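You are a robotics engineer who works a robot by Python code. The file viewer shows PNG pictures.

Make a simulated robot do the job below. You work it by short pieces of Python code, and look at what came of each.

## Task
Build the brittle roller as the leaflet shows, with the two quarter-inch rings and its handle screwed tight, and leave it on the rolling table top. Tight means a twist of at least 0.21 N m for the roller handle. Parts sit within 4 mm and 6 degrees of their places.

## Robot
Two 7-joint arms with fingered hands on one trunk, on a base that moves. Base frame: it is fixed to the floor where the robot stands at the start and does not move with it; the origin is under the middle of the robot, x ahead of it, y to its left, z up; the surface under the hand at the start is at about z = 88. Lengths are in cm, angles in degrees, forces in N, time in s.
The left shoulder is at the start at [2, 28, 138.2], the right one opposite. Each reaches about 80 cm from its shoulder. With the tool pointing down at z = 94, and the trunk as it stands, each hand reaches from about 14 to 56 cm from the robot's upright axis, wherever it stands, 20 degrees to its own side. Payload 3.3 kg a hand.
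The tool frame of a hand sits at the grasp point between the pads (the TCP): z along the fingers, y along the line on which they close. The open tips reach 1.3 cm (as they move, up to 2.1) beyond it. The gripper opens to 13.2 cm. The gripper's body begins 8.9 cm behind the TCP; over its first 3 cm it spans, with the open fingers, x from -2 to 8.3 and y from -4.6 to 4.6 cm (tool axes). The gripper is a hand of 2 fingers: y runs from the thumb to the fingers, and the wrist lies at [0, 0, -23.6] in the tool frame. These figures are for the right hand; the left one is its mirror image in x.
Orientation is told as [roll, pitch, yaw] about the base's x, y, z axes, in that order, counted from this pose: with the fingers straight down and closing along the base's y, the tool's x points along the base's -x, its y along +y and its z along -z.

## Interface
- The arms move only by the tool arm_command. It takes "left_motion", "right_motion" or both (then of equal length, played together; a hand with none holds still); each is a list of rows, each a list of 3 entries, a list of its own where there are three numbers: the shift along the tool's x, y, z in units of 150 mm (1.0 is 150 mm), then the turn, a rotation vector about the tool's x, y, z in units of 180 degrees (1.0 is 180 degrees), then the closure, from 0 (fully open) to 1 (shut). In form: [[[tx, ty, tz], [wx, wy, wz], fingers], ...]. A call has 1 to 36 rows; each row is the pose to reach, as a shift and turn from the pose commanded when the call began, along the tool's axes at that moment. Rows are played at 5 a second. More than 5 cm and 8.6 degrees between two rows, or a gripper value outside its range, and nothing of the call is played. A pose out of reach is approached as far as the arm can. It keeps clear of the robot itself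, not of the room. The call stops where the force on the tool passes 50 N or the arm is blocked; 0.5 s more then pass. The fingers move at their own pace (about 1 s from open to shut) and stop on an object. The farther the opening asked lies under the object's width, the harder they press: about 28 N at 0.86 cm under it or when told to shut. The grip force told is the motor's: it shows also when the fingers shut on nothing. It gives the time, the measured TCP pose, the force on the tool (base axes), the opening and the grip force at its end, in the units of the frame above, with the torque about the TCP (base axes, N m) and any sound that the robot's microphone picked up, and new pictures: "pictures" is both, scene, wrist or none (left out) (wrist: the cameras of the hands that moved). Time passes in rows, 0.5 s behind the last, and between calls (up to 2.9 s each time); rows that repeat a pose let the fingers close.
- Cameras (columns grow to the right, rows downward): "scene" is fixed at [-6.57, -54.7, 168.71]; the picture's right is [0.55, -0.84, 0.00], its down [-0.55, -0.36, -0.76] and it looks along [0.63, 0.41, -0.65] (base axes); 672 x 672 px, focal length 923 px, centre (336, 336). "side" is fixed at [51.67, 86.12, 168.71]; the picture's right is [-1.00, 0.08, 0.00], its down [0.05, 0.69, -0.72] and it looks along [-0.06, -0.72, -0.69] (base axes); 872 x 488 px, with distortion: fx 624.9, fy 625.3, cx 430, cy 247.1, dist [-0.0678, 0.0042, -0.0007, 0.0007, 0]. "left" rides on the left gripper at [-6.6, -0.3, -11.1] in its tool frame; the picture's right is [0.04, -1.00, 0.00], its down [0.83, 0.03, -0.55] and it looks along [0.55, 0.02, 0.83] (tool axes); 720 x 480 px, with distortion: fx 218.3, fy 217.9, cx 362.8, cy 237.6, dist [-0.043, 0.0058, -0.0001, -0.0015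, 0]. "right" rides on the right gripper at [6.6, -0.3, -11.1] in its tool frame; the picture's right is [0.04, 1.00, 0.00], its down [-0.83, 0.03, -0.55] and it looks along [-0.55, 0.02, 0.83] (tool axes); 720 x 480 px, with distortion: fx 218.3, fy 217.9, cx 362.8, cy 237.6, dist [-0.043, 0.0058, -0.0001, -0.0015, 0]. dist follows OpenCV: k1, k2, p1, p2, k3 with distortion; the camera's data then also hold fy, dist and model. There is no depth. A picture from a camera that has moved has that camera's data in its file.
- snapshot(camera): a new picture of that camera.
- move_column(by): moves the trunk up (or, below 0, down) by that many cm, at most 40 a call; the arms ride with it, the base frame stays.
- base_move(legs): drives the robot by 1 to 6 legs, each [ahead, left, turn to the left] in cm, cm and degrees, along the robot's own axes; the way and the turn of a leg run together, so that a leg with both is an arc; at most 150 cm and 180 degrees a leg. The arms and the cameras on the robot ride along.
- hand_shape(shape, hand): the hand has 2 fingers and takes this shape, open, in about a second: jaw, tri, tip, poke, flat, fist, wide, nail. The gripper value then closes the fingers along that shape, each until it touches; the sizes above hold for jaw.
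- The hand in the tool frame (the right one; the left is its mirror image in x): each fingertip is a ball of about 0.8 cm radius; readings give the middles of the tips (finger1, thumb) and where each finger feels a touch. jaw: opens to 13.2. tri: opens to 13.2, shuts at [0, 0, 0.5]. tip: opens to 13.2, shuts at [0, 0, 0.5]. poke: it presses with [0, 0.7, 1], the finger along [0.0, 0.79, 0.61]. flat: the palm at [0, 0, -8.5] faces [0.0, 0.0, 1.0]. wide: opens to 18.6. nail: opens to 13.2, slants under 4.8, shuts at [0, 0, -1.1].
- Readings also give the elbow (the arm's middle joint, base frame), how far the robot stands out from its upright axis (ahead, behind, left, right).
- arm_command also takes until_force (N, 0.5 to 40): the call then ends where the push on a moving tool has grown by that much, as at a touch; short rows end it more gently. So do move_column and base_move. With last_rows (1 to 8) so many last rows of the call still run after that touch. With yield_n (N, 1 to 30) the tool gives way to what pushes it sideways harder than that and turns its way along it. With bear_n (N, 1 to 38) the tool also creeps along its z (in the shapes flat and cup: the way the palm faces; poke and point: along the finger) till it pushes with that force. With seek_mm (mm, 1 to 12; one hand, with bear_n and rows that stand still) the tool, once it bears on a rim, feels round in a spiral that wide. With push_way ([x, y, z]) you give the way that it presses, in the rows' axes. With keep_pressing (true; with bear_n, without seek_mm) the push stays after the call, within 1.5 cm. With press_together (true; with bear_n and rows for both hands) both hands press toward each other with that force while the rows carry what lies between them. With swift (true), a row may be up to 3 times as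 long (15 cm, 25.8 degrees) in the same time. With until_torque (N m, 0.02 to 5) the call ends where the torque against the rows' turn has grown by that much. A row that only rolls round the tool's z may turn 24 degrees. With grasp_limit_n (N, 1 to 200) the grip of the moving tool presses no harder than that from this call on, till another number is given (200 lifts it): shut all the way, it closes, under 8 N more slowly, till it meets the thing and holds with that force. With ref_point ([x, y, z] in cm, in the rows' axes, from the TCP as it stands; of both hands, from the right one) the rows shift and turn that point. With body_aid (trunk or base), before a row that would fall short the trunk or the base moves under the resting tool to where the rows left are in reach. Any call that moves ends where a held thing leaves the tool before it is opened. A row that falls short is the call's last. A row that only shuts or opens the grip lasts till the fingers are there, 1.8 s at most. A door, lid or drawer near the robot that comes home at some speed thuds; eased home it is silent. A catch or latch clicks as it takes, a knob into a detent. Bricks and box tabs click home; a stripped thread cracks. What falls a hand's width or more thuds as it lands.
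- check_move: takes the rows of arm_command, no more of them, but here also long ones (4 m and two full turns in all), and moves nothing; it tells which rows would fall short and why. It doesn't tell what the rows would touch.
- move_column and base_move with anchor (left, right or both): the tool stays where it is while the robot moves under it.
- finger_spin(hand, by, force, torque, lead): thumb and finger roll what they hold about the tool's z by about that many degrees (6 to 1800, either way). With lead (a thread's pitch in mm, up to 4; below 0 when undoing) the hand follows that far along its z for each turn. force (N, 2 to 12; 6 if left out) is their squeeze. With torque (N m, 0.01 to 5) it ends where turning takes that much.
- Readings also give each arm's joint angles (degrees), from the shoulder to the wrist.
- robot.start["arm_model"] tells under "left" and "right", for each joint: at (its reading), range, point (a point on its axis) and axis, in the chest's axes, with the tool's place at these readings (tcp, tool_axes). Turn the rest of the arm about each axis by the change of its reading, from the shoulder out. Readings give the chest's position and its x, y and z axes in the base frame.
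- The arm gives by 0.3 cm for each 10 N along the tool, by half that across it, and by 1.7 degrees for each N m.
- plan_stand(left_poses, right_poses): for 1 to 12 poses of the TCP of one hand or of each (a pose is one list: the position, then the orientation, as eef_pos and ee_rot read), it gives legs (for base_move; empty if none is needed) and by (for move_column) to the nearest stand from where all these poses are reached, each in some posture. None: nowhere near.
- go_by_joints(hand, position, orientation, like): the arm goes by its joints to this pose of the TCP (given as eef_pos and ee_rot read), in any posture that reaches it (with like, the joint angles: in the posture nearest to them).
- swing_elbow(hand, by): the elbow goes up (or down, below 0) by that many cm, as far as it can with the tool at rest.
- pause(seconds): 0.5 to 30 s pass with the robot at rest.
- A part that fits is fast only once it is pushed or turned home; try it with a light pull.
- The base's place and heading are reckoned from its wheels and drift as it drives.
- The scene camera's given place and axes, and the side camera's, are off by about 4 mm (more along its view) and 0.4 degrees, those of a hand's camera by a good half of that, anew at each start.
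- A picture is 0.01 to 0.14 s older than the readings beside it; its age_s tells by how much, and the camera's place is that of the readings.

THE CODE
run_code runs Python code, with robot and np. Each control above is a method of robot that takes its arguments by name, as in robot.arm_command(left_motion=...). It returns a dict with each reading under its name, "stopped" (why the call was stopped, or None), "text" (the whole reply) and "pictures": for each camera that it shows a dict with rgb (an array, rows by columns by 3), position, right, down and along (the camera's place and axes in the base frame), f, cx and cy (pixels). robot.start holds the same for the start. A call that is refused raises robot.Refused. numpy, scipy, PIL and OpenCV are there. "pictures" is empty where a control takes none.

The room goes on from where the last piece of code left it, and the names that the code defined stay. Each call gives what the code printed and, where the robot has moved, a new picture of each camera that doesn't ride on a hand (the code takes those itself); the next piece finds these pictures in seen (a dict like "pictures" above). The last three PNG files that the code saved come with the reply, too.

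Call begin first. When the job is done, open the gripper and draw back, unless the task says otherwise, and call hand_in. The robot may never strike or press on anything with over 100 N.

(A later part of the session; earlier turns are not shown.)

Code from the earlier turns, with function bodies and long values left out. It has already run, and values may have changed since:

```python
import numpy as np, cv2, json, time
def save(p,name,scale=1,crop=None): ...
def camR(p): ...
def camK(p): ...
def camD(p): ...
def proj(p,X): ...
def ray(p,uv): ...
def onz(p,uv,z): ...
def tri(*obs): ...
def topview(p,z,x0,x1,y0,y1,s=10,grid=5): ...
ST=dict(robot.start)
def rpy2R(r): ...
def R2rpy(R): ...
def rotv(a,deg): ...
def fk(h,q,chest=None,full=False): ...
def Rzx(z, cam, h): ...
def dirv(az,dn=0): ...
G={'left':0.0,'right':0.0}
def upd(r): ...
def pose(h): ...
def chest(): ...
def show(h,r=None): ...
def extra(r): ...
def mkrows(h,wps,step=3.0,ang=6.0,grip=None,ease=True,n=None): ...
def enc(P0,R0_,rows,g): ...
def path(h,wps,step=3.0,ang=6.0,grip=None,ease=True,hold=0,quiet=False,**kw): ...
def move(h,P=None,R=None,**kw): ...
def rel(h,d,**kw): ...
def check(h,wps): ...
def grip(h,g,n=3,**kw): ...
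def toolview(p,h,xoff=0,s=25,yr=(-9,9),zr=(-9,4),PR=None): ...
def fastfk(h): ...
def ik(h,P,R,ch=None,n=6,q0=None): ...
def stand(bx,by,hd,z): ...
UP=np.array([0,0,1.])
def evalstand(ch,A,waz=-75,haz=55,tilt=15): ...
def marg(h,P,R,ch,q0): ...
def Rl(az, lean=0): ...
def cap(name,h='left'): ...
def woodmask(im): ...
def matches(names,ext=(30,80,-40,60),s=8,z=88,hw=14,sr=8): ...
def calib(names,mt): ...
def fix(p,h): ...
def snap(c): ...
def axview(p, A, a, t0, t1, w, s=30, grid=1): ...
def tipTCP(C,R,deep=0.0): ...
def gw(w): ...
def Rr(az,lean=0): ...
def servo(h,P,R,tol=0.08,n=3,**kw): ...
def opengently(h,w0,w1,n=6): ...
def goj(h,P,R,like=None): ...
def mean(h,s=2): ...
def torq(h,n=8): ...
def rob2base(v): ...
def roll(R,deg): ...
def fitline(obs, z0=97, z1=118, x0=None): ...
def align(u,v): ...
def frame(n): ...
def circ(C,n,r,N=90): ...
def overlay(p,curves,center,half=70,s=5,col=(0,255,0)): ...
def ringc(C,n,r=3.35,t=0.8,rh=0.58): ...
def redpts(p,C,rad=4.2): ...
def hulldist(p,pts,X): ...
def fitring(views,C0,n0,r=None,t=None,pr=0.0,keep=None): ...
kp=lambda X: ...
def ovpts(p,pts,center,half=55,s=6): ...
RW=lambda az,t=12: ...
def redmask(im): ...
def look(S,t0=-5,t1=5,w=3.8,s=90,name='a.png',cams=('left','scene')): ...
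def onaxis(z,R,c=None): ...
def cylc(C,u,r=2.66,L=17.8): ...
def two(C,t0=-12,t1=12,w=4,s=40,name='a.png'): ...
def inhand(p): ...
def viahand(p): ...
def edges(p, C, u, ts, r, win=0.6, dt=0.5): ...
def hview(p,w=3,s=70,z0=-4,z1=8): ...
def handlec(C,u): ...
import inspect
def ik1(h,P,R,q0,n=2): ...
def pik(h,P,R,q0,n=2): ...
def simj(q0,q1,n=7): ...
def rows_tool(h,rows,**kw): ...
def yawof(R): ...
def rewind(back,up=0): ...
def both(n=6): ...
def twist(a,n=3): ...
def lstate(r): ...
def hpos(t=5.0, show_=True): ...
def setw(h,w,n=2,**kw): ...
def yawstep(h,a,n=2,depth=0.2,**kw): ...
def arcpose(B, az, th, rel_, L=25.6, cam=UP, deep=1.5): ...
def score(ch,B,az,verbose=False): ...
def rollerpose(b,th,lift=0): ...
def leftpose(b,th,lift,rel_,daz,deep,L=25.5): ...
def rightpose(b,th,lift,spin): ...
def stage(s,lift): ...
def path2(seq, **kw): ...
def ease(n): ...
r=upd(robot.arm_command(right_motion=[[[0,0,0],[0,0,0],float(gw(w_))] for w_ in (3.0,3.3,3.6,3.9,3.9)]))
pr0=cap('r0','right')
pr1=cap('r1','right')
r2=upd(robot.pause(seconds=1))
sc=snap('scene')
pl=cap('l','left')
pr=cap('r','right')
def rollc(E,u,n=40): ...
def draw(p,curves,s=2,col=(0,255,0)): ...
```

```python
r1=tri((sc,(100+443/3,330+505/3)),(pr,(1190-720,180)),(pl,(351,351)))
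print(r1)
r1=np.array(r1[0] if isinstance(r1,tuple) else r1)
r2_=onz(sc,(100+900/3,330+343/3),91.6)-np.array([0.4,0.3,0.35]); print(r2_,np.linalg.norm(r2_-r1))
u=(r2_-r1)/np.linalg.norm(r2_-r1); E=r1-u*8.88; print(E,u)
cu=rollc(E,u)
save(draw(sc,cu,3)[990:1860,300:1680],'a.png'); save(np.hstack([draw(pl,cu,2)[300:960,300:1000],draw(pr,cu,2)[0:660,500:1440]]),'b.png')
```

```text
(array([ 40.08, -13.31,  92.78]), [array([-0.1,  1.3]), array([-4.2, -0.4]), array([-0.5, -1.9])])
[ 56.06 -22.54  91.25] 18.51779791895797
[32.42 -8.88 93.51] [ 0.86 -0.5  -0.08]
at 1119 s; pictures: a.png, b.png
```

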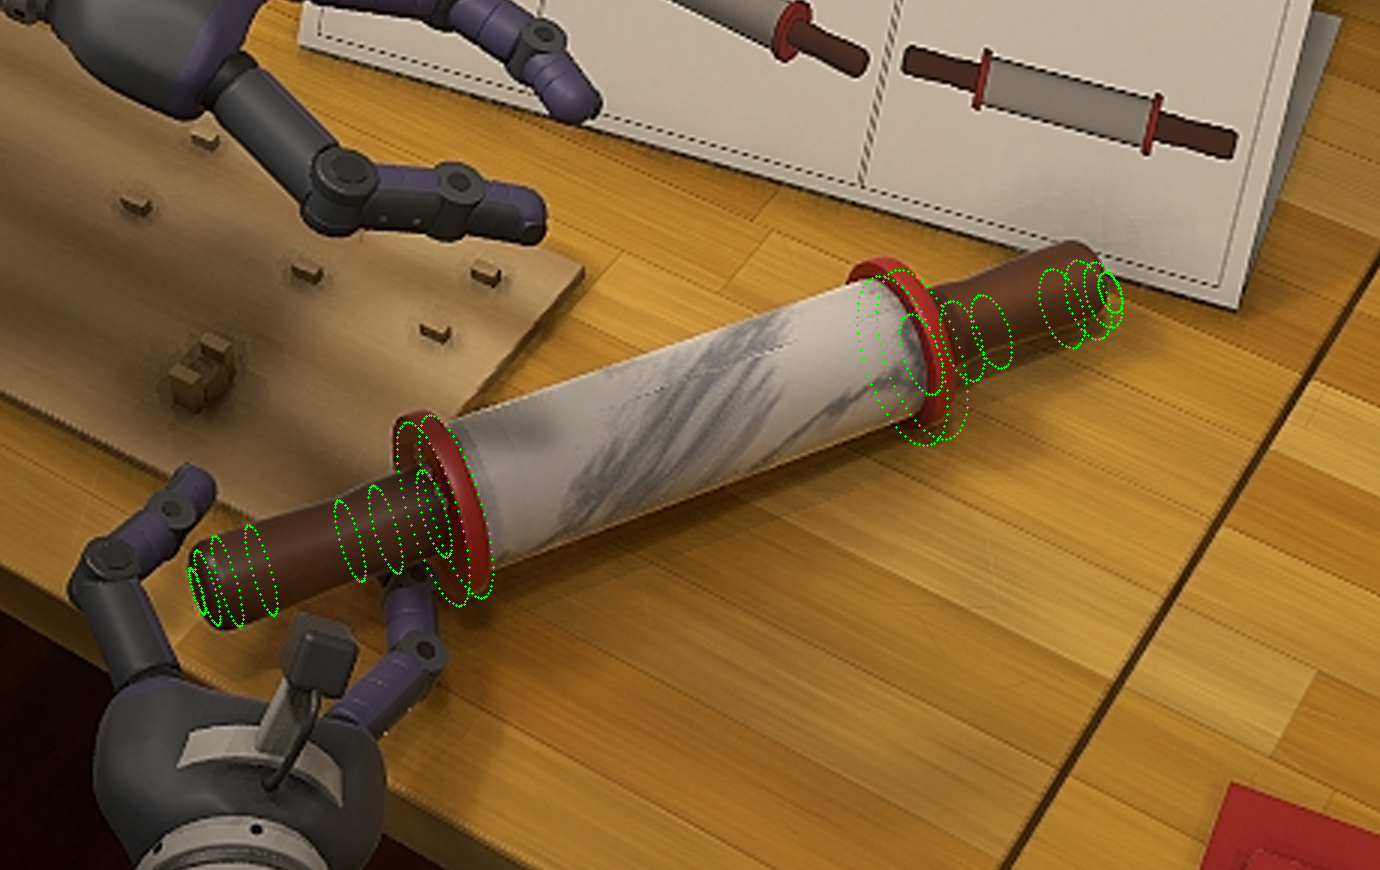

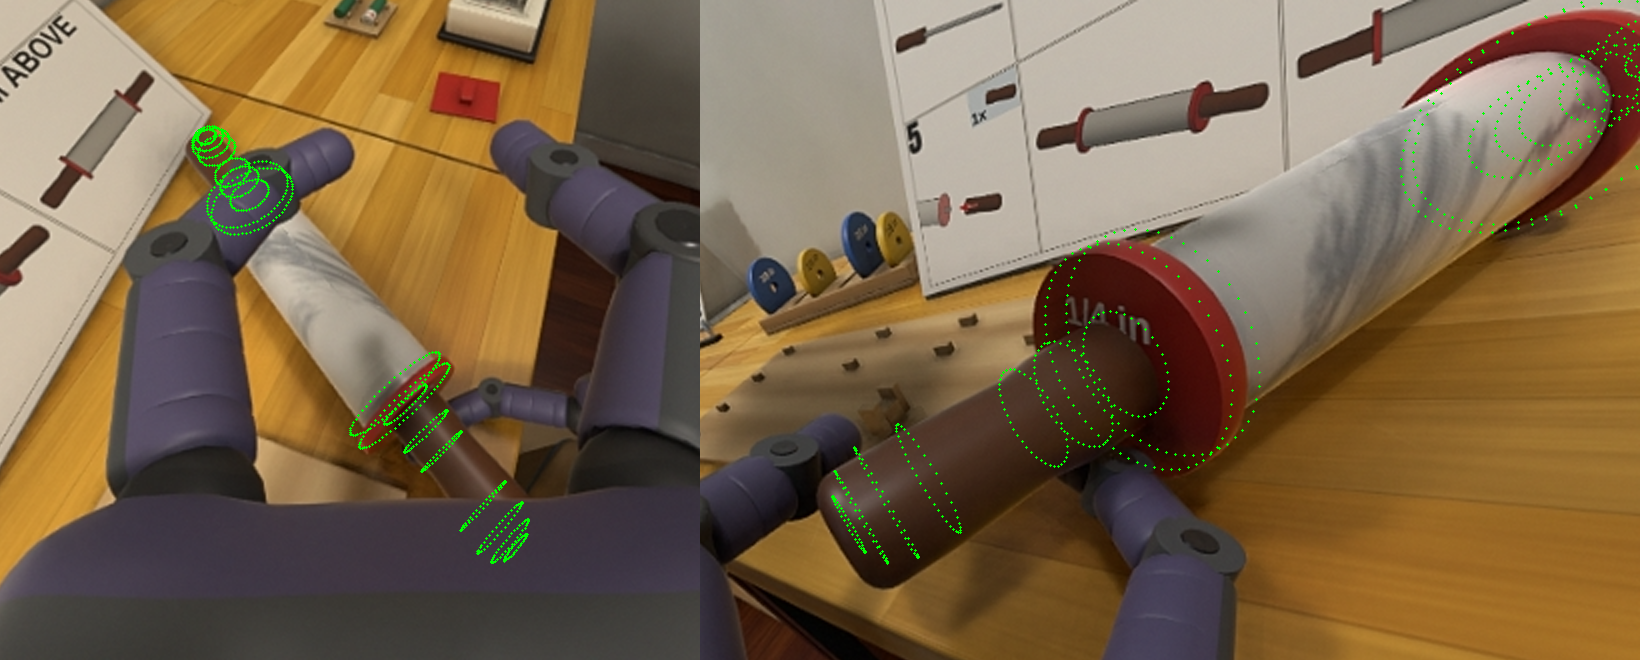

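```python
E=np.array([32.1,-9.1,93.7]); u=np.array([0.876,-0.474,-0.088]); u/=np.linalg.norm(u); azr=np.degrees(np.arctan2(u[1],u[0])); print(azr)
Cf=E+u*4.2
for lean in (0,12):
    Rf=Rl(azr,lean); Pf=tipTCP(Cf,Rf)
    r=check('left',[(np.array([42,-13,110.]),Rl(-45,40)),(Pf+[2,0,10],Rf),(Pf+[0,0,5],Rf),(Pf,Rf),(Pf-[0,0,2],Rf)])
    pik('left',Pf,Rf,ST['left_joint angles'],2)
```

```text
-28.41763805901708
9 left hand would fall short: row 2, 3, 4, 5, 6, 7, 8, 9 (row 2: joint 7 at its end (1 is at the shoulder); short by 1.2 cm and 11.0 degrees; another posture of the arm reaches the last pose; with body_aid the robot looks for a place from which the rows are in reach)
left fingertips at the last pose, as now bent (base frame): [[37.1, -8.6, 91.4], [34.4, -13.7, 91.4]]
  err 0.0 marg 11.5 [  92.  -11. -126.   91.  -54.    1.  -84.] el [ 42.   4. 136.]
  err 0.0 marg 2.7 [  14.   -9.  -44.   96.    9. -112.  120.] el [ 25.  13. 110.]
9 left hand would fall short: row 2, 3, 4, 5, 6, 7, 8, 9 (row 2: joint 7 at its end (1 is at the shoulder); short by 1.2 cm and 11.0 degrees; another posture of the arm reaches the last pose; with body_aid the robot looks for a place from which the rows are in reach)
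left fingertips at the last pose, as now bent (base frame): [[37.1, -8.6, 91.4], [34.4, -13.7, 91.4]]
  err 0.0 marg 10.0 [  13.   -0.  -54.  105.    5. -105.  134.] el [ 26.  17. 109.]
  err 0.0 marg 9.5 [  17.    2.  -63.  104.   23. -106.  125.] el [ 28.  17. 110.]
at 1121 s; pictures: scene, side
```

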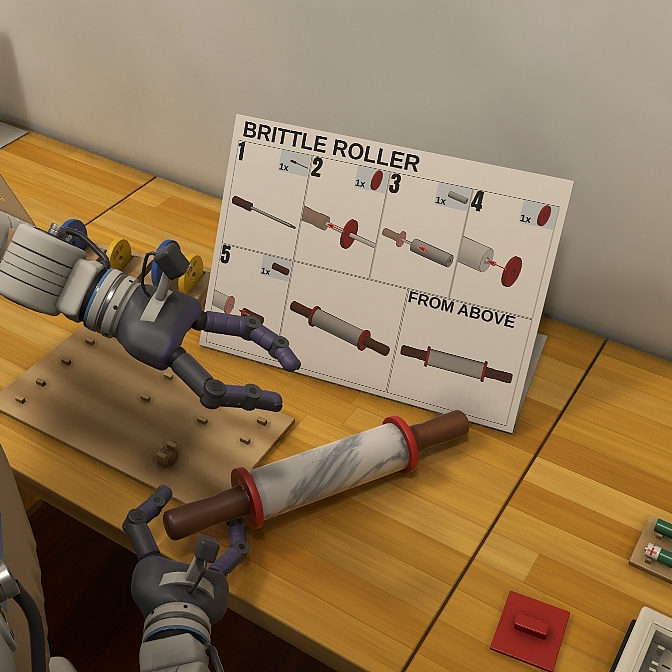

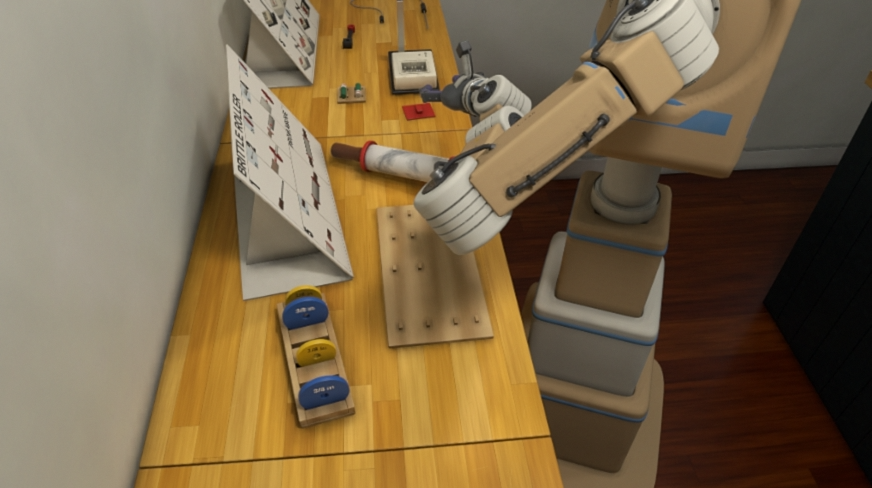

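```python
P,R=pose('left')
for az in (azr+180,azr):
    Rf=Rl(az,0); Pf=tipTCP(Cf,Rf)
    w=[(np.array([44,-10,112.]),roll(R,90)),(np.array([45,-8,113.]),roll(R,179)),(np.array([43,-8,108.]),Rl(105,0)),(Pf+[3,0,11],Rf),(Pf+[0,0,5],Rf),(Pf,Rf),(Pf-[0,0,2],Rf)]
    r=check('left',w)
```

```text
24 left hand would fall short: row 13, 14, 15, 16, 17, 18 (row 13: joint 4, 7 at its end (1 is at the shoulder); short by 0.3 cm and 131.0 degrees; another posture of the arm reaches the last pose; with body_aid the robot looks for a place from which the rows are in reach)
left fingertips at the last pose, as now bent (base frame): [[34.4, -13.7, 91.4], [37.1, -8.6, 91.4]]
29 left hand would fall short: row 13, 14, 15, 16, 17, 18, 19, 20, 21, 22, 23, 24, 25, 26, 27, 28, 29 (row 13: joint 4, 7 at its end (1 is at the shoulder); short by 0.3 cm and 131.0 degrees; another posture of the arm reaches the last pose; with body_aid the robot looks for a place from which the rows are in reach)
left fingertips at the last pose, as now bent (base frame): [[37.1, -8.6, 91.4], [34.4, -13.7, 91.4]]
at 1124 s; pictures: scene, side
```

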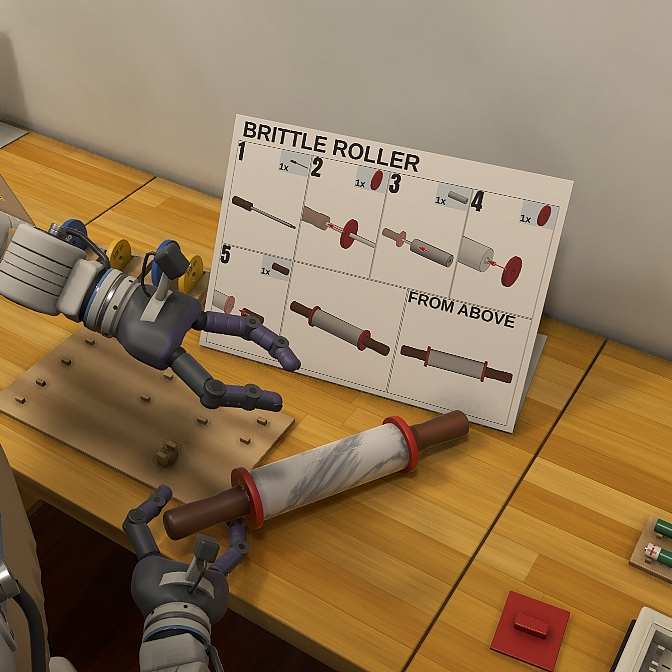

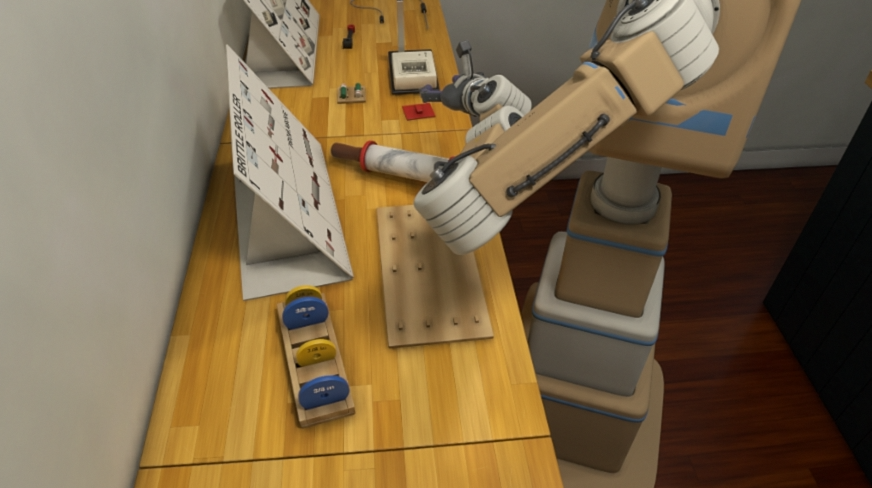

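```python
r=rows_tool('left',[([0,0,0],a) for a in np.arange(10,181,10)])
Rf=Rl(azr+180,0); Pf=tipTCP(Cf,Rf)
w=[(np.array([44,-10,111.]),Rl(108,-35)),(np.array([42,-8,107.]),Rl(115,0))]
w2=[(Pf+[2,1,10],Rf),(Pf+[0,0,5],Rf),(Pf,Rf),(Pf-[0,0,2],Rf)]
r=check('left',w+w2)
if 'every row' in r['text']:
    path('left',w,step=1.2,ang=3); path('left',w2[:1],step=1.2,ang=3)
    both(2)
    pl=cap('l','left'); save(draw(pl,rollc(E,u),2),'b.png')
```

```text
| left joints allow a turn about the tool's z of: [140.0, -210.0]
left pos [41.4, -16.75, 110.52] rot [15.7, 69.0, 125.2] F [-0.1, -1.1, -0.4] T [0.0, -0.03, 0.03] w 4.09 gf 0.1 q [61.6, 35.4, -113.5, 129.3, 32.7, -44.6, -35.5] el [45.35, 27.41, 123.67] 
12 every row is in reach
left fingertips at the last pose, as now bent (base frame): [[34.2, -13.7, 91.4], [37.0, -8.6, 91.4]]
   | left joints allow a turn about the tool's z of: [240.0, -120.0]
left pos [41.8, -8.01, 107.05] rot [0.3, -0.3, 115.0] F [-0.7, 0.5, 0.2] T [0.0, 0.03, 0.0] w 4.09 gf 0.1 q [113.5, 1.9, -119.4, 104.2, -57.0, 16.3, 58.4] el [44.66, 9.96, 147.43] 
   | left joints allow a turn about the tool's z of: [180.0, -80.0]
left pos [37.77, -10.23, 103.88] rot [0.0, 0.0, 151.7] F [-0.8, -0.5, 0.6] T [0.01, 0.02, 0.0] w 4.09 gf 0.1 q [104.6, -3.6, -113.8, 102.8, -62.9, 8.8, 99.5] el [43.97, 6.94, 142.89] 
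  yaw -28.3 TL [-0.01 -0.01  0.01] TR [ 0.25  0.17 -0.02] FL [ 0.2 -0.2  0.2] FR [-1.   0.4 -6.3] tipsL [2.9, -2.9] tipsR [[4.3, 0.55], [-2.59, 0.38]] 4.09 0.2
at 1145 s; pictures: scene, side, b.png
```

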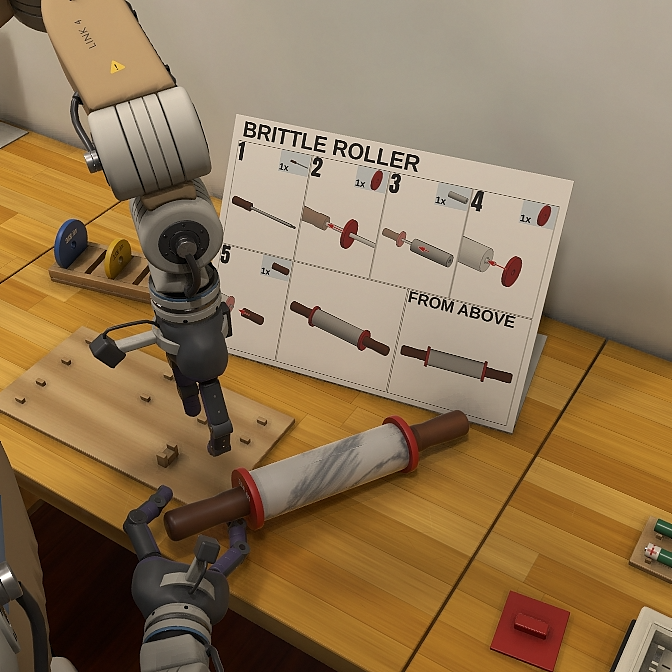

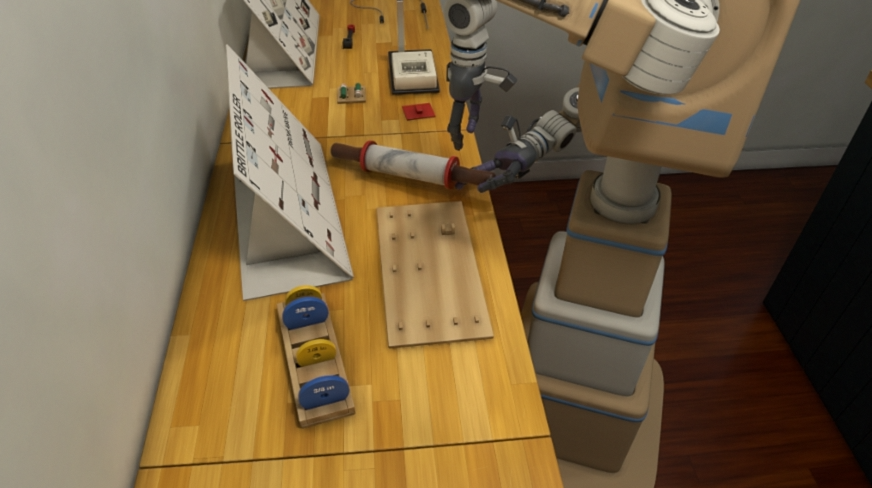

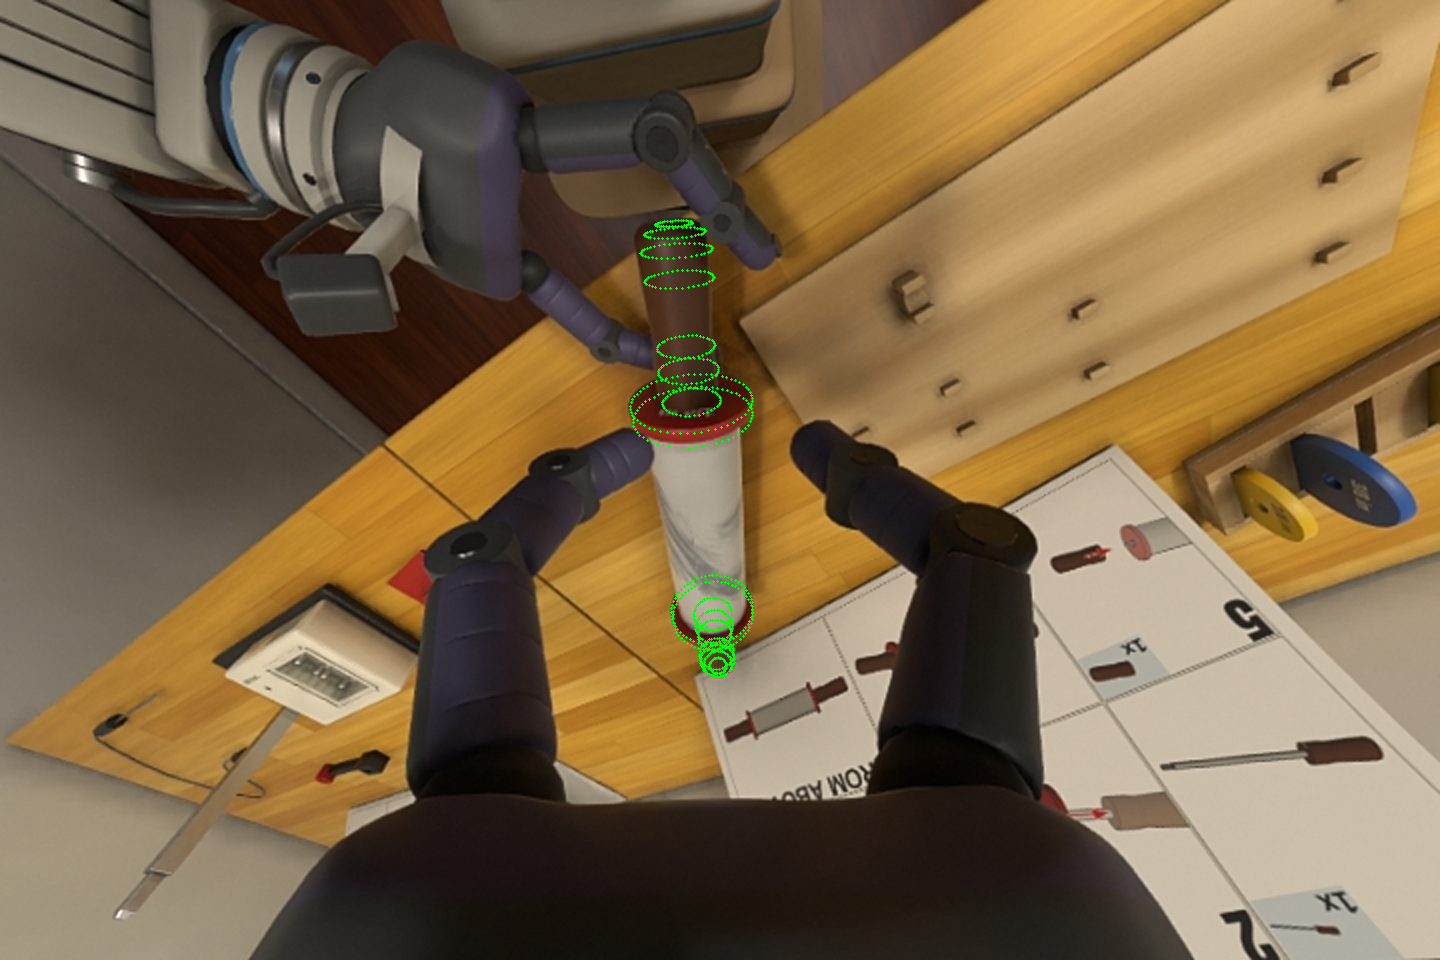

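```python
setw('left',4.6,1)
lat=np.cross(UP,u); lat/=np.linalg.norm(lat)
E=E-lat*0.15; Cf=E+u*4.2; Pf=tipTCP(Cf,Rf)
path('left',[(Pf+[0,0,4.2],Rf)],step=1.0)
pl=cap('l','left'); pr=cap('r','right'); cu=handlec(E+u*8.5,-u)+[circ(E+u*t,u,3.28,60) for t in (8.45,9.3)]
save(np.hstack([overlay(pl,cu,Cf,half=100,s=4),overlay(pr,cu,Cf,half=100,s=4)]),'b.png')
```

```text
t 1147.3 w 4.55 gf 0.0 tips [[0.0, 3.06, 0.54], [0.01, -3.08, 0.49]] touch None F [0.9, 0.9, -0.4] T [0.01, 0.01, 0.0]
   t 1148.2 w 4.59 gf 0.2 tips [[0.0, 3.06, 0.54], [0.01, -3.08, 0.49]] touch None F [0.1, -0.4, 0.2] T [-0.01, 0.03, -0.01]
   | left joints allow a turn about the tool's z of: [100.0, -80.0]
left pos [35.94, -11.13, 97.97] rot [-0.1, -0.1, 151.7] F [0.7, 0.0, -0.4] T [0.01, 0.01, 0.0] w 4.59 gf 0.1 q [97.1, -9.2, -119.3, 97.6, -59.1, 3.0, 100.0] el [43.13, 4.41, 138.92]
at 1152 s; pictures: scene, side, b.png
```

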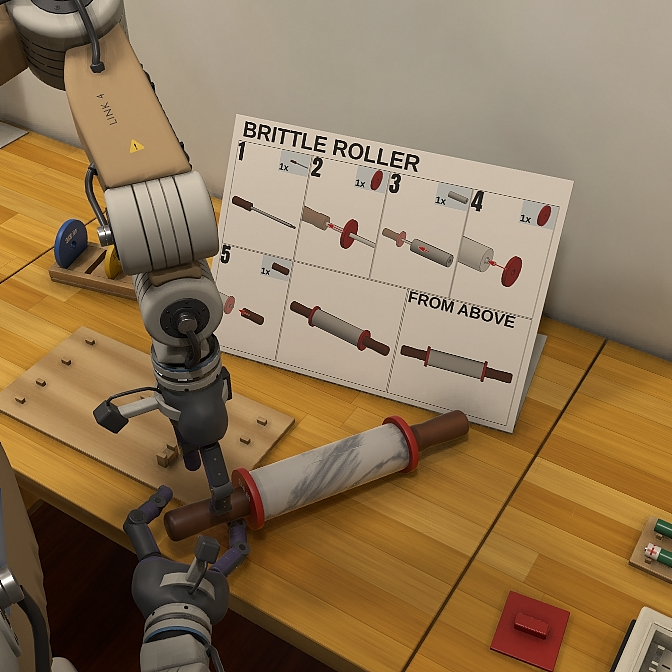

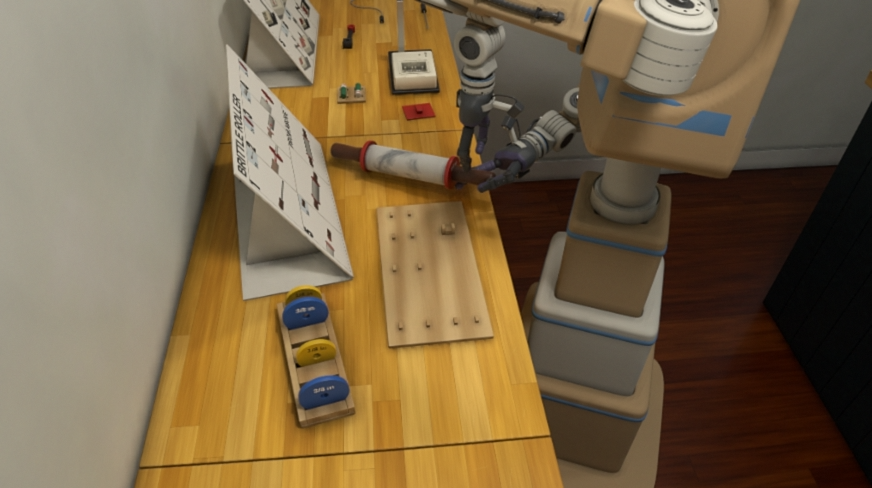

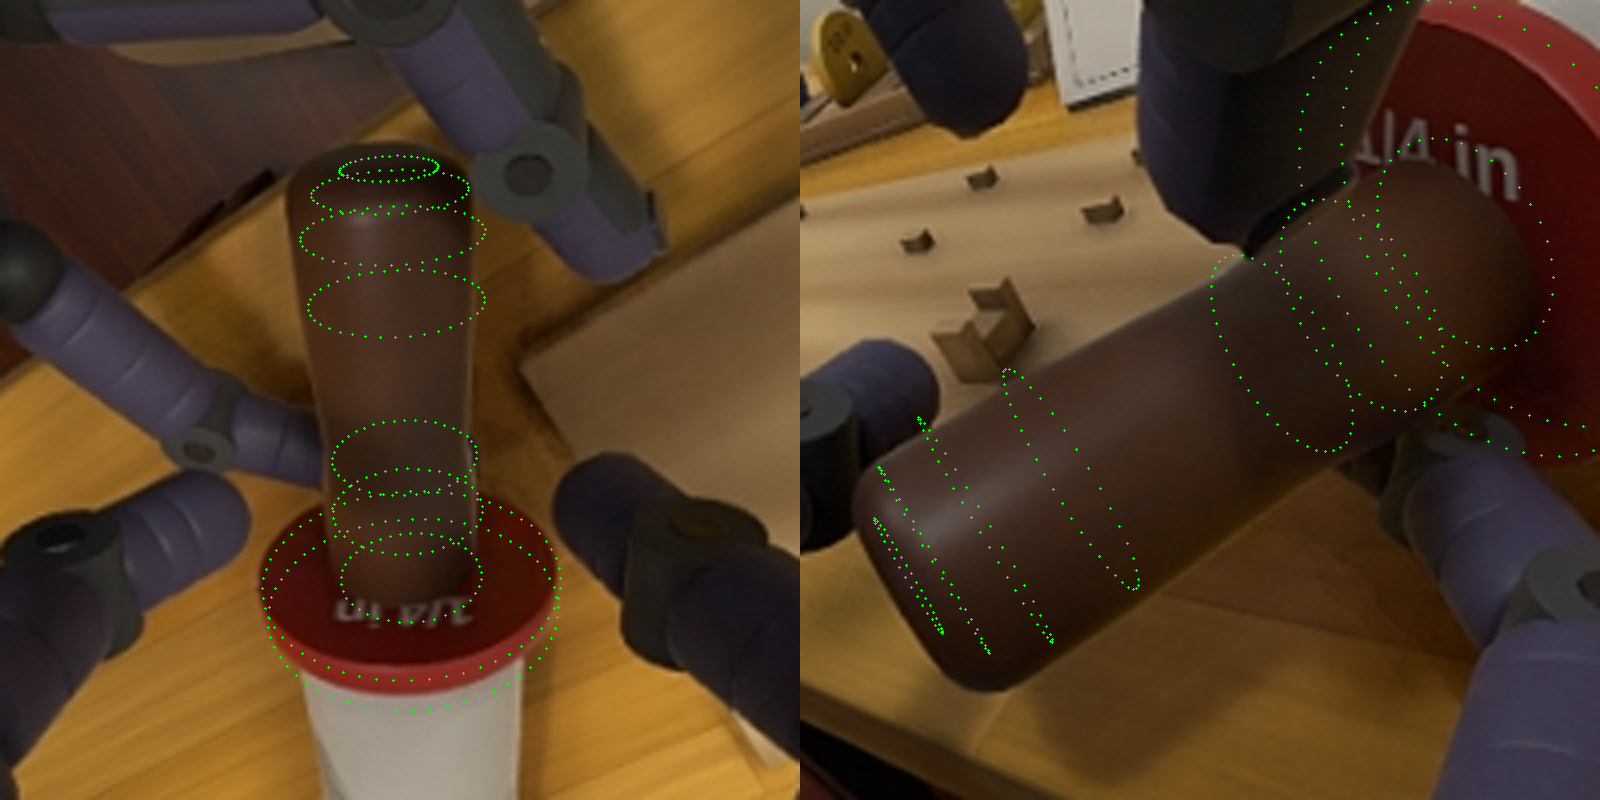

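```python
E=E-lat*0.17-[0,0,0.12]; Cf=E+u*4.0; Pf=tipTCP(Cf-[0,0,0.05],Rf)
r=path('left',[(Pf+[0,0,2.5],Rf),(Pf,Rf)],step=0.6,until_force=3)
if not r['stopped']:
    setw('left',3.6,1); setw('left',2.6,2,grasp_limit_n=10)
    if ST['left_grasp_force']>5:
        grip('left',1.0,3,grasp_limit_n=200); lstate(upd(robot.pause(seconds=0.5)))
both(2)
pl=cap('l','left'); pr=cap('r','right'); save(np.hstack([pl['rgb'][:,120:600],pr['rgb'][:,120:600]]),'b.png',1.5)
```

```text
| left joints allow a turn about the tool's z of: [80.0, -80.0]
left pos [35.3, -11.27, 93.74] rot [0.2, 0.2, 151.6] F [1.0, -0.1, 0.1] T [0.0, 0.01, 0.0] w 4.59 gf 0.0 q [89.4, -10.5, -121.7, 92.4, -58.3, -2.3, 96.6] el [43.05, 4.19, 135.21] 
   t 1157.9 w 3.48 gf 0.1 tips [[-0.01, 2.56, 0.39], [-0.01, -2.64, 0.38]] touch None F [0.1, 0.1, -0.5] T [0.01, 0.02, 0.0]
   t 1158.8 w 3.59 gf 0.1 tips [[-0.01, 2.56, 0.39], [0.02, -2.5, 0.47]] touch None F [-0.9, -0.1, -0.4] T [0.01, 0.01, 0.01]
   t 1160.2 w 2.77 gf 9.5 tips [[0.04, 2.15, 0.5], [0.09, -2.19, 0.5]] touch [[0.01, 1.6, 0.45], [-0.08, -1.65, 0.45]] F [0.2, 1.8, -0.2] T [-0.01, 0.03, 0.03]
   t 1161.1 w 2.78 gf 6.8 tips [[0.04, 2.15, 0.5], [0.09, -2.19, 0.5]] touch [[0.03, 1.49, 0.44], [0.02, -1.64, 0.53]] F [0.1, 0.9, -0.9] T [0.02, 0.0, 0.02]
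   | left joints allow a turn about the tool's z of: [80.0, -80.0]
left pos [35.31, -11.26, 93.73] rot [0.3, 0.3, 151.6] F [1.0, 0.8, -0.6] T [-0.03, 0.02, 0.02] w 2.78 gf 28.1 q [89.4, -10.5, -121.8, 92.5, -58.3, -2.4, 96.6] el [42.89, 4.29, 134.94] 
   tips [[-0.03, 1.94, 0.37], [-0.06, -2.14, 0.36]]
   t 1163.4 w 2.78 gf 28.0 tips [[-0.03, 1.94, 0.37], [-0.06, -2.14, 0.36]] touch [[0.02, 1.51, 0.55], [-0.02, -1.58, 0.4]] F [0.7, 0.8, 0.5] T [0.01, 0.03, -0.01]
  yaw -28.4 TL [ 0.    0.01 -0.01] TR [ 0.21  0.16 -0.07] FL [0.6 1.  0.1] FR [-1.3 -0.4 -5.2] tipsL [1.94, -2.14] tipsR [[4.39, 0.54], [-2.59, 0.38]] 2.78 27.6
at 1166 s; pictures: scene, side, b.png
```

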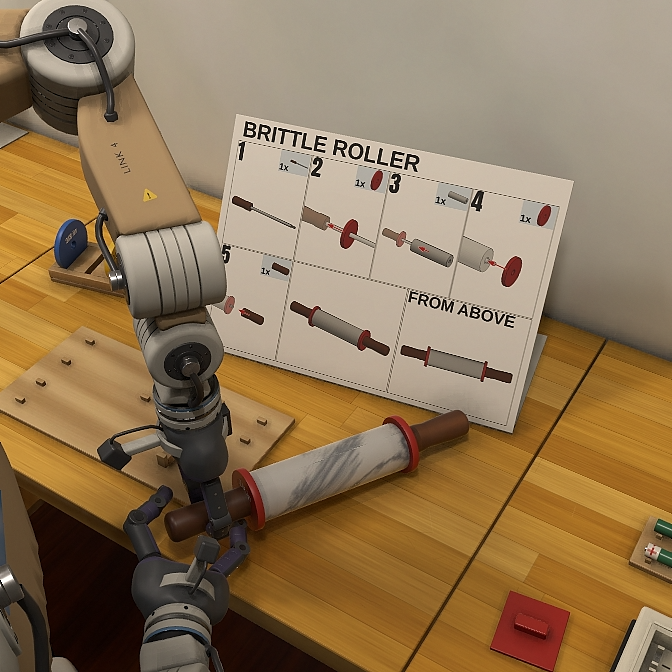

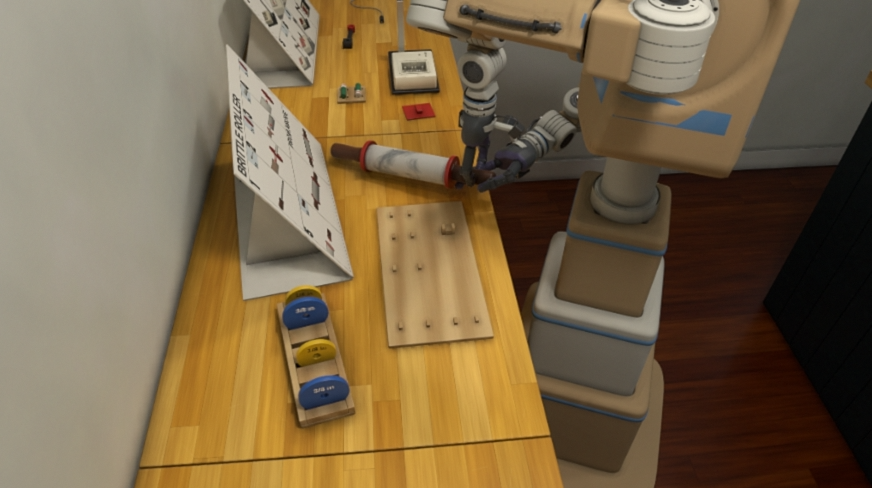

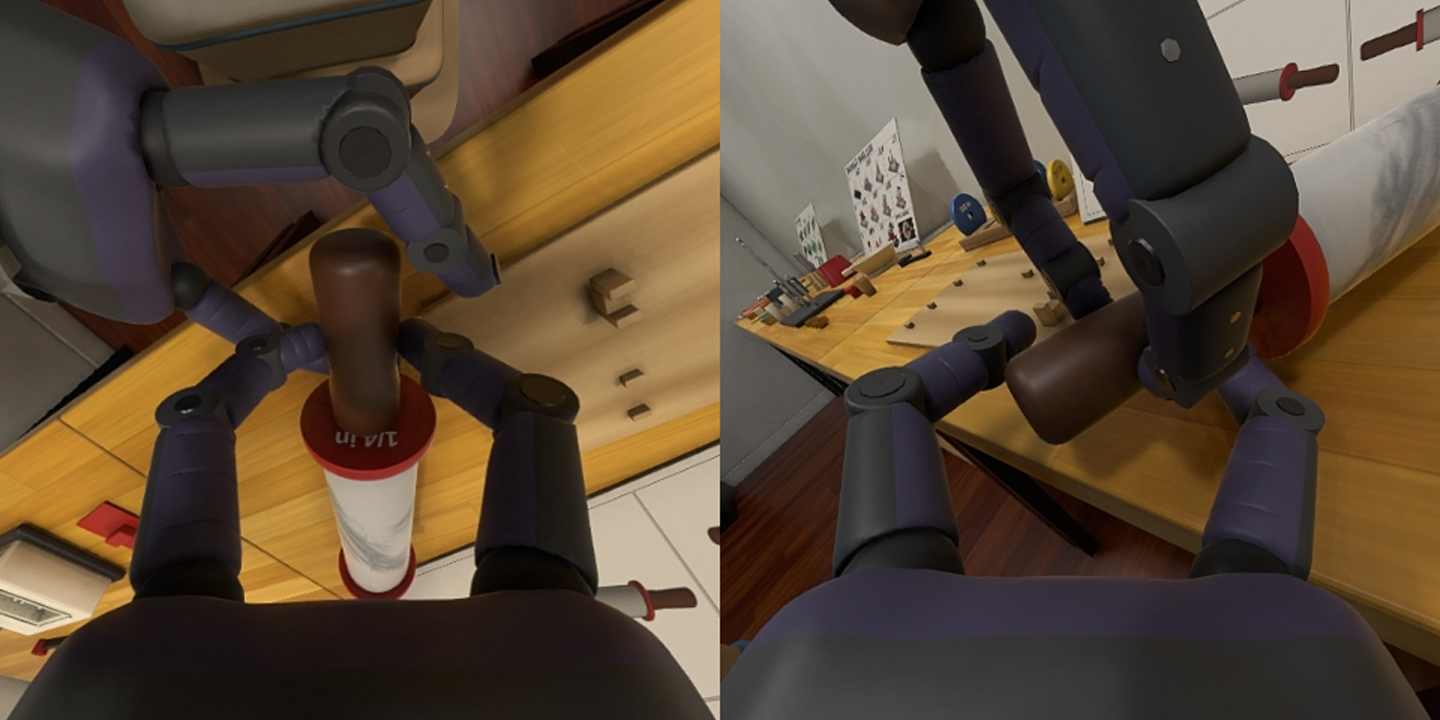

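```python
rel('left',[0.1,-0.05,1.2],step=0.2)
both(2); print(ST['right_fingertips'],ST['left_touch'])
uh=np.array([u[0],u[1],0]); uh/=np.linalg.norm(uh)
P,R=pose('right')
w=[(P+[0,0,-0.3]-uh*1.2,None),(P+[0,0,-0.3]-uh*2.8-lat*1.2,None),(P-uh*4-lat*5,None),(P+[0,0,1]-uh*4.5-lat*9,None)]
r=check('right',w)
if 'every row' in r['text']:
    r=path('right',w[:2],step=0.4,until_force=4); both(2)
pl=cap('l','left'); pr=cap('r','right'); save(np.hstack([pl['rgb'][:,120:600],pr['rgb'][:,120:600]]),'b.png',1.5)
```

```text
| left joints allow a turn about the tool's z of: [90.0, -80.0]
left pos [35.57, -11.35, 94.8] rot [0.3, 0.2, 151.7] F [2.1, -1.0, -6.1] T [0.01, 0.01, 0.0] w 2.76 gf 28.1 q [91.0, -9.9, -120.3, 93.8, -59.4, -1.5, 97.3] el [42.97, 4.27, 136.01] 
  yaw -28.3 TL [0.01 0.   0.01] TR [-0.03  0.01  0.01] FL [ 2.  -0.9 -6.5] FR [-0.4  0.  -0.2] tipsL [1.94, -2.14] tipsR [[2.81, 0.58], [-2.89, 0.62]] 2.76 28.6
[[0.08, 2.81, 0.58], [0.03, -2.89, 0.62]] [[0.08, 1.61, 0.44], [-0.06, -1.61, 0.54]]
4 every row is in reach
right fingertips at the last pose, as now bent (base frame): [[29.2, -16.0, 92.2], [26.4, -11.8, 94.7]]
   | right joints allow a turn about the tool's z of: [90.0, -110.0]
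right pos [32.63, -8.08, 92.03] rot [-76.3, 63.3, 139.7] F [0.1, 0.5, -0.4] T [0.0, 0.02, 0.02] w 3.93 gf 0.1 q [-0.3, 20.4, -68.7, 83.8, 9.7, 17.9, 127.0] el [-3.73, -37.38, 108.51] 
  yaw -28.3 TL [0.01 0.01 0.01] TR [-0.03  0.03  0.01] FL [ 1.8 -0.8 -6.5] FR [-0.3 -0.1  0. ] tipsL [1.94, -2.14] tipsR [[2.81, 0.58], [-2.89, 0.62]] 2.76 28.4
at 1176 s; pictures: scene, side, b.png
```

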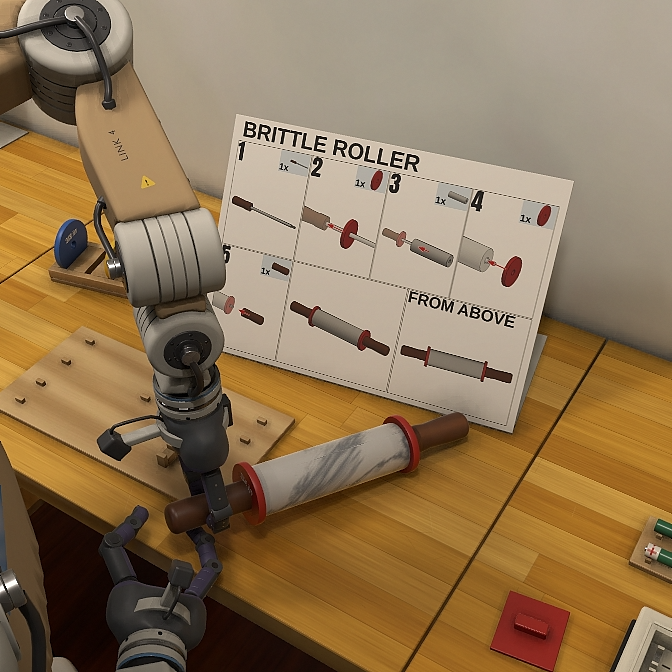

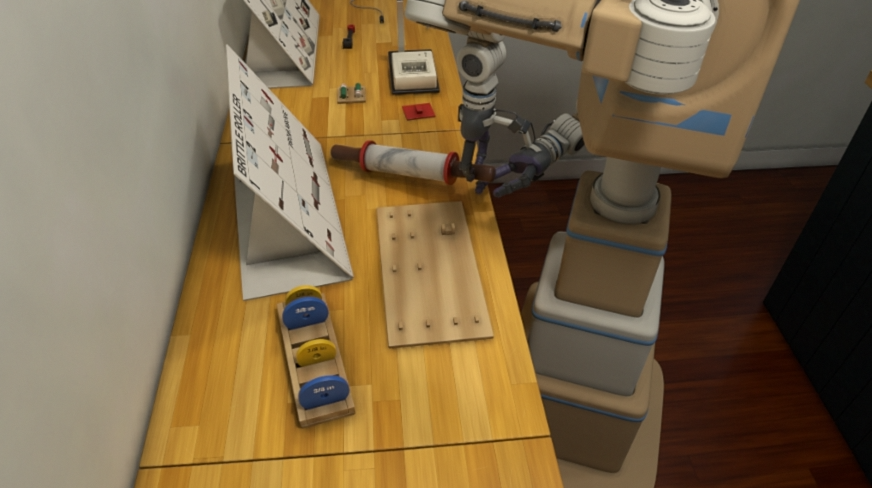

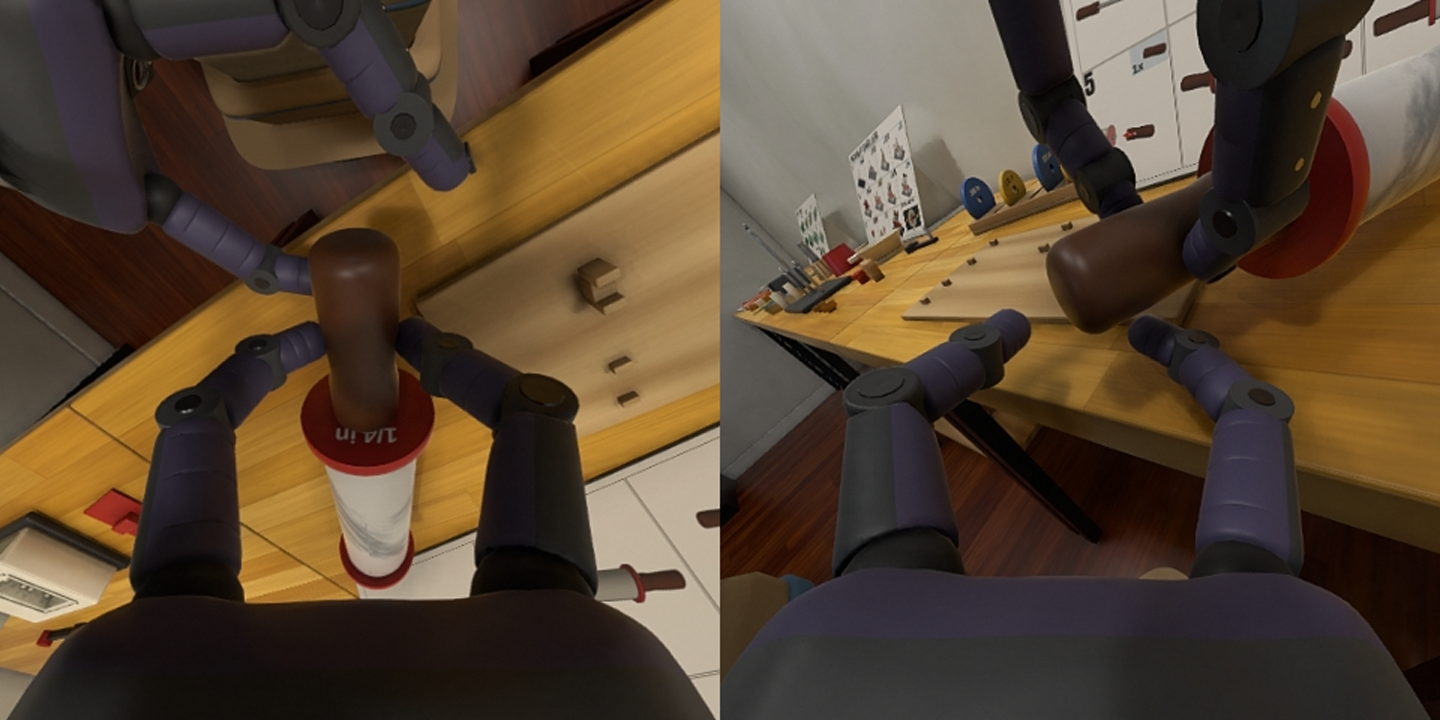

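```python
r=path('right',w[2:],step=0.8,until_force=4)
P,R=pose('right'); Rw=Rzx(dirv(35,10),UP,'right')
w3=[(P+[-1,-7,3],Rw),(np.array([30,-32,104.]),Rw)]
r=check('right',w3)
if 'every row' in r['text']: path('right',w3,step=1.5,ang=4)
P,R=pose('left')
rel('left',[-0.2,0.1,-2.4],step=0.3)
for k in range(10):
    r=upd(robot.pause(seconds=1)); print(pose('left')[0],r['left_mean force'],r['left_ft_torque'])
    if r['left_mean force'][2]>-1.5: break
    rel('left',[0,0,-0.15],step=0.05,ease=False,quiet=True)
pl=cap('l','left'); save(pl['rgb'],'b.png',1.5)
```

```text
| right joints allow a turn about the tool's z of: [80.0, -330.0]
right pos [27.22, -14.43, 94.26] rot [-76.4, 63.1, 139.8] F [-0.1, 0.1, -0.6] T [0.01, 0.01, 0.02] w 3.93 gf 0.1 q [-5.6, 35.7, -67.4, 96.9, 11.5, 20.4, 129.0] el [-8.44, -42.99, 111.86] 
4 every row is in reach
right fingertips at the last pose, as now bent (base frame): [[32.0, -33.9, 104.0], [28.8, -29.3, 104.0]]
   | right joints allow a turn about the tool's z of: [40.0, -300.0]
right pos [29.89, -32.04, 104.13] rot [1.3, 80.2, -144.0] F [-0.2, -0.9, 1.0] T [0.01, 0.01, -0.02] w 3.93 gf 0.1 q [3.1, 67.1, -59.5, 115.8, 11.9, 18.1, 127.7] el [-9.55, -54.79, 123.57] 
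   | left joints allow a turn about the tool's z of: [90.0, -90.0]
left pos [35.24, -11.19, 92.51] rot [0.2, 0.3, 151.7] F [-1.8, 0.8, -4.5] T [-0.02, -0.04, 0.02] w 2.76 gf 28.5 q [84.0, -9.3, -119.3, 89.3, -61.5, -6.2, 92.8] el [42.87, 4.75, 132.84] 
[ 35.23 -11.21  92.53] [-1.25, 0.58, -5.63] [-0.02, 0.0, 0.02]
[ 35.27 -11.2   92.35] [-1.87, 1.1, -5.46] [-0.01, -0.06, 0.03]
[ 35.24 -11.3   92.33] [-1.9, 1.07, -5.47] [0.01, -0.04, 0.02]
[ 35.27 -11.28  92.17] [-1.1, 0.78, -5.41] [0.0, -0.04, 0.06]
[ 35.18 -11.25  91.93] [-2.54, 1.04, -4.55] [0.02, -0.04, 0.03]
[ 35.13 -11.39  91.83] [-1.05, 2.03, -0.11] [-0.06, -0.06, 0.03]
at 1198 s; pictures: scene, side, b.png
```

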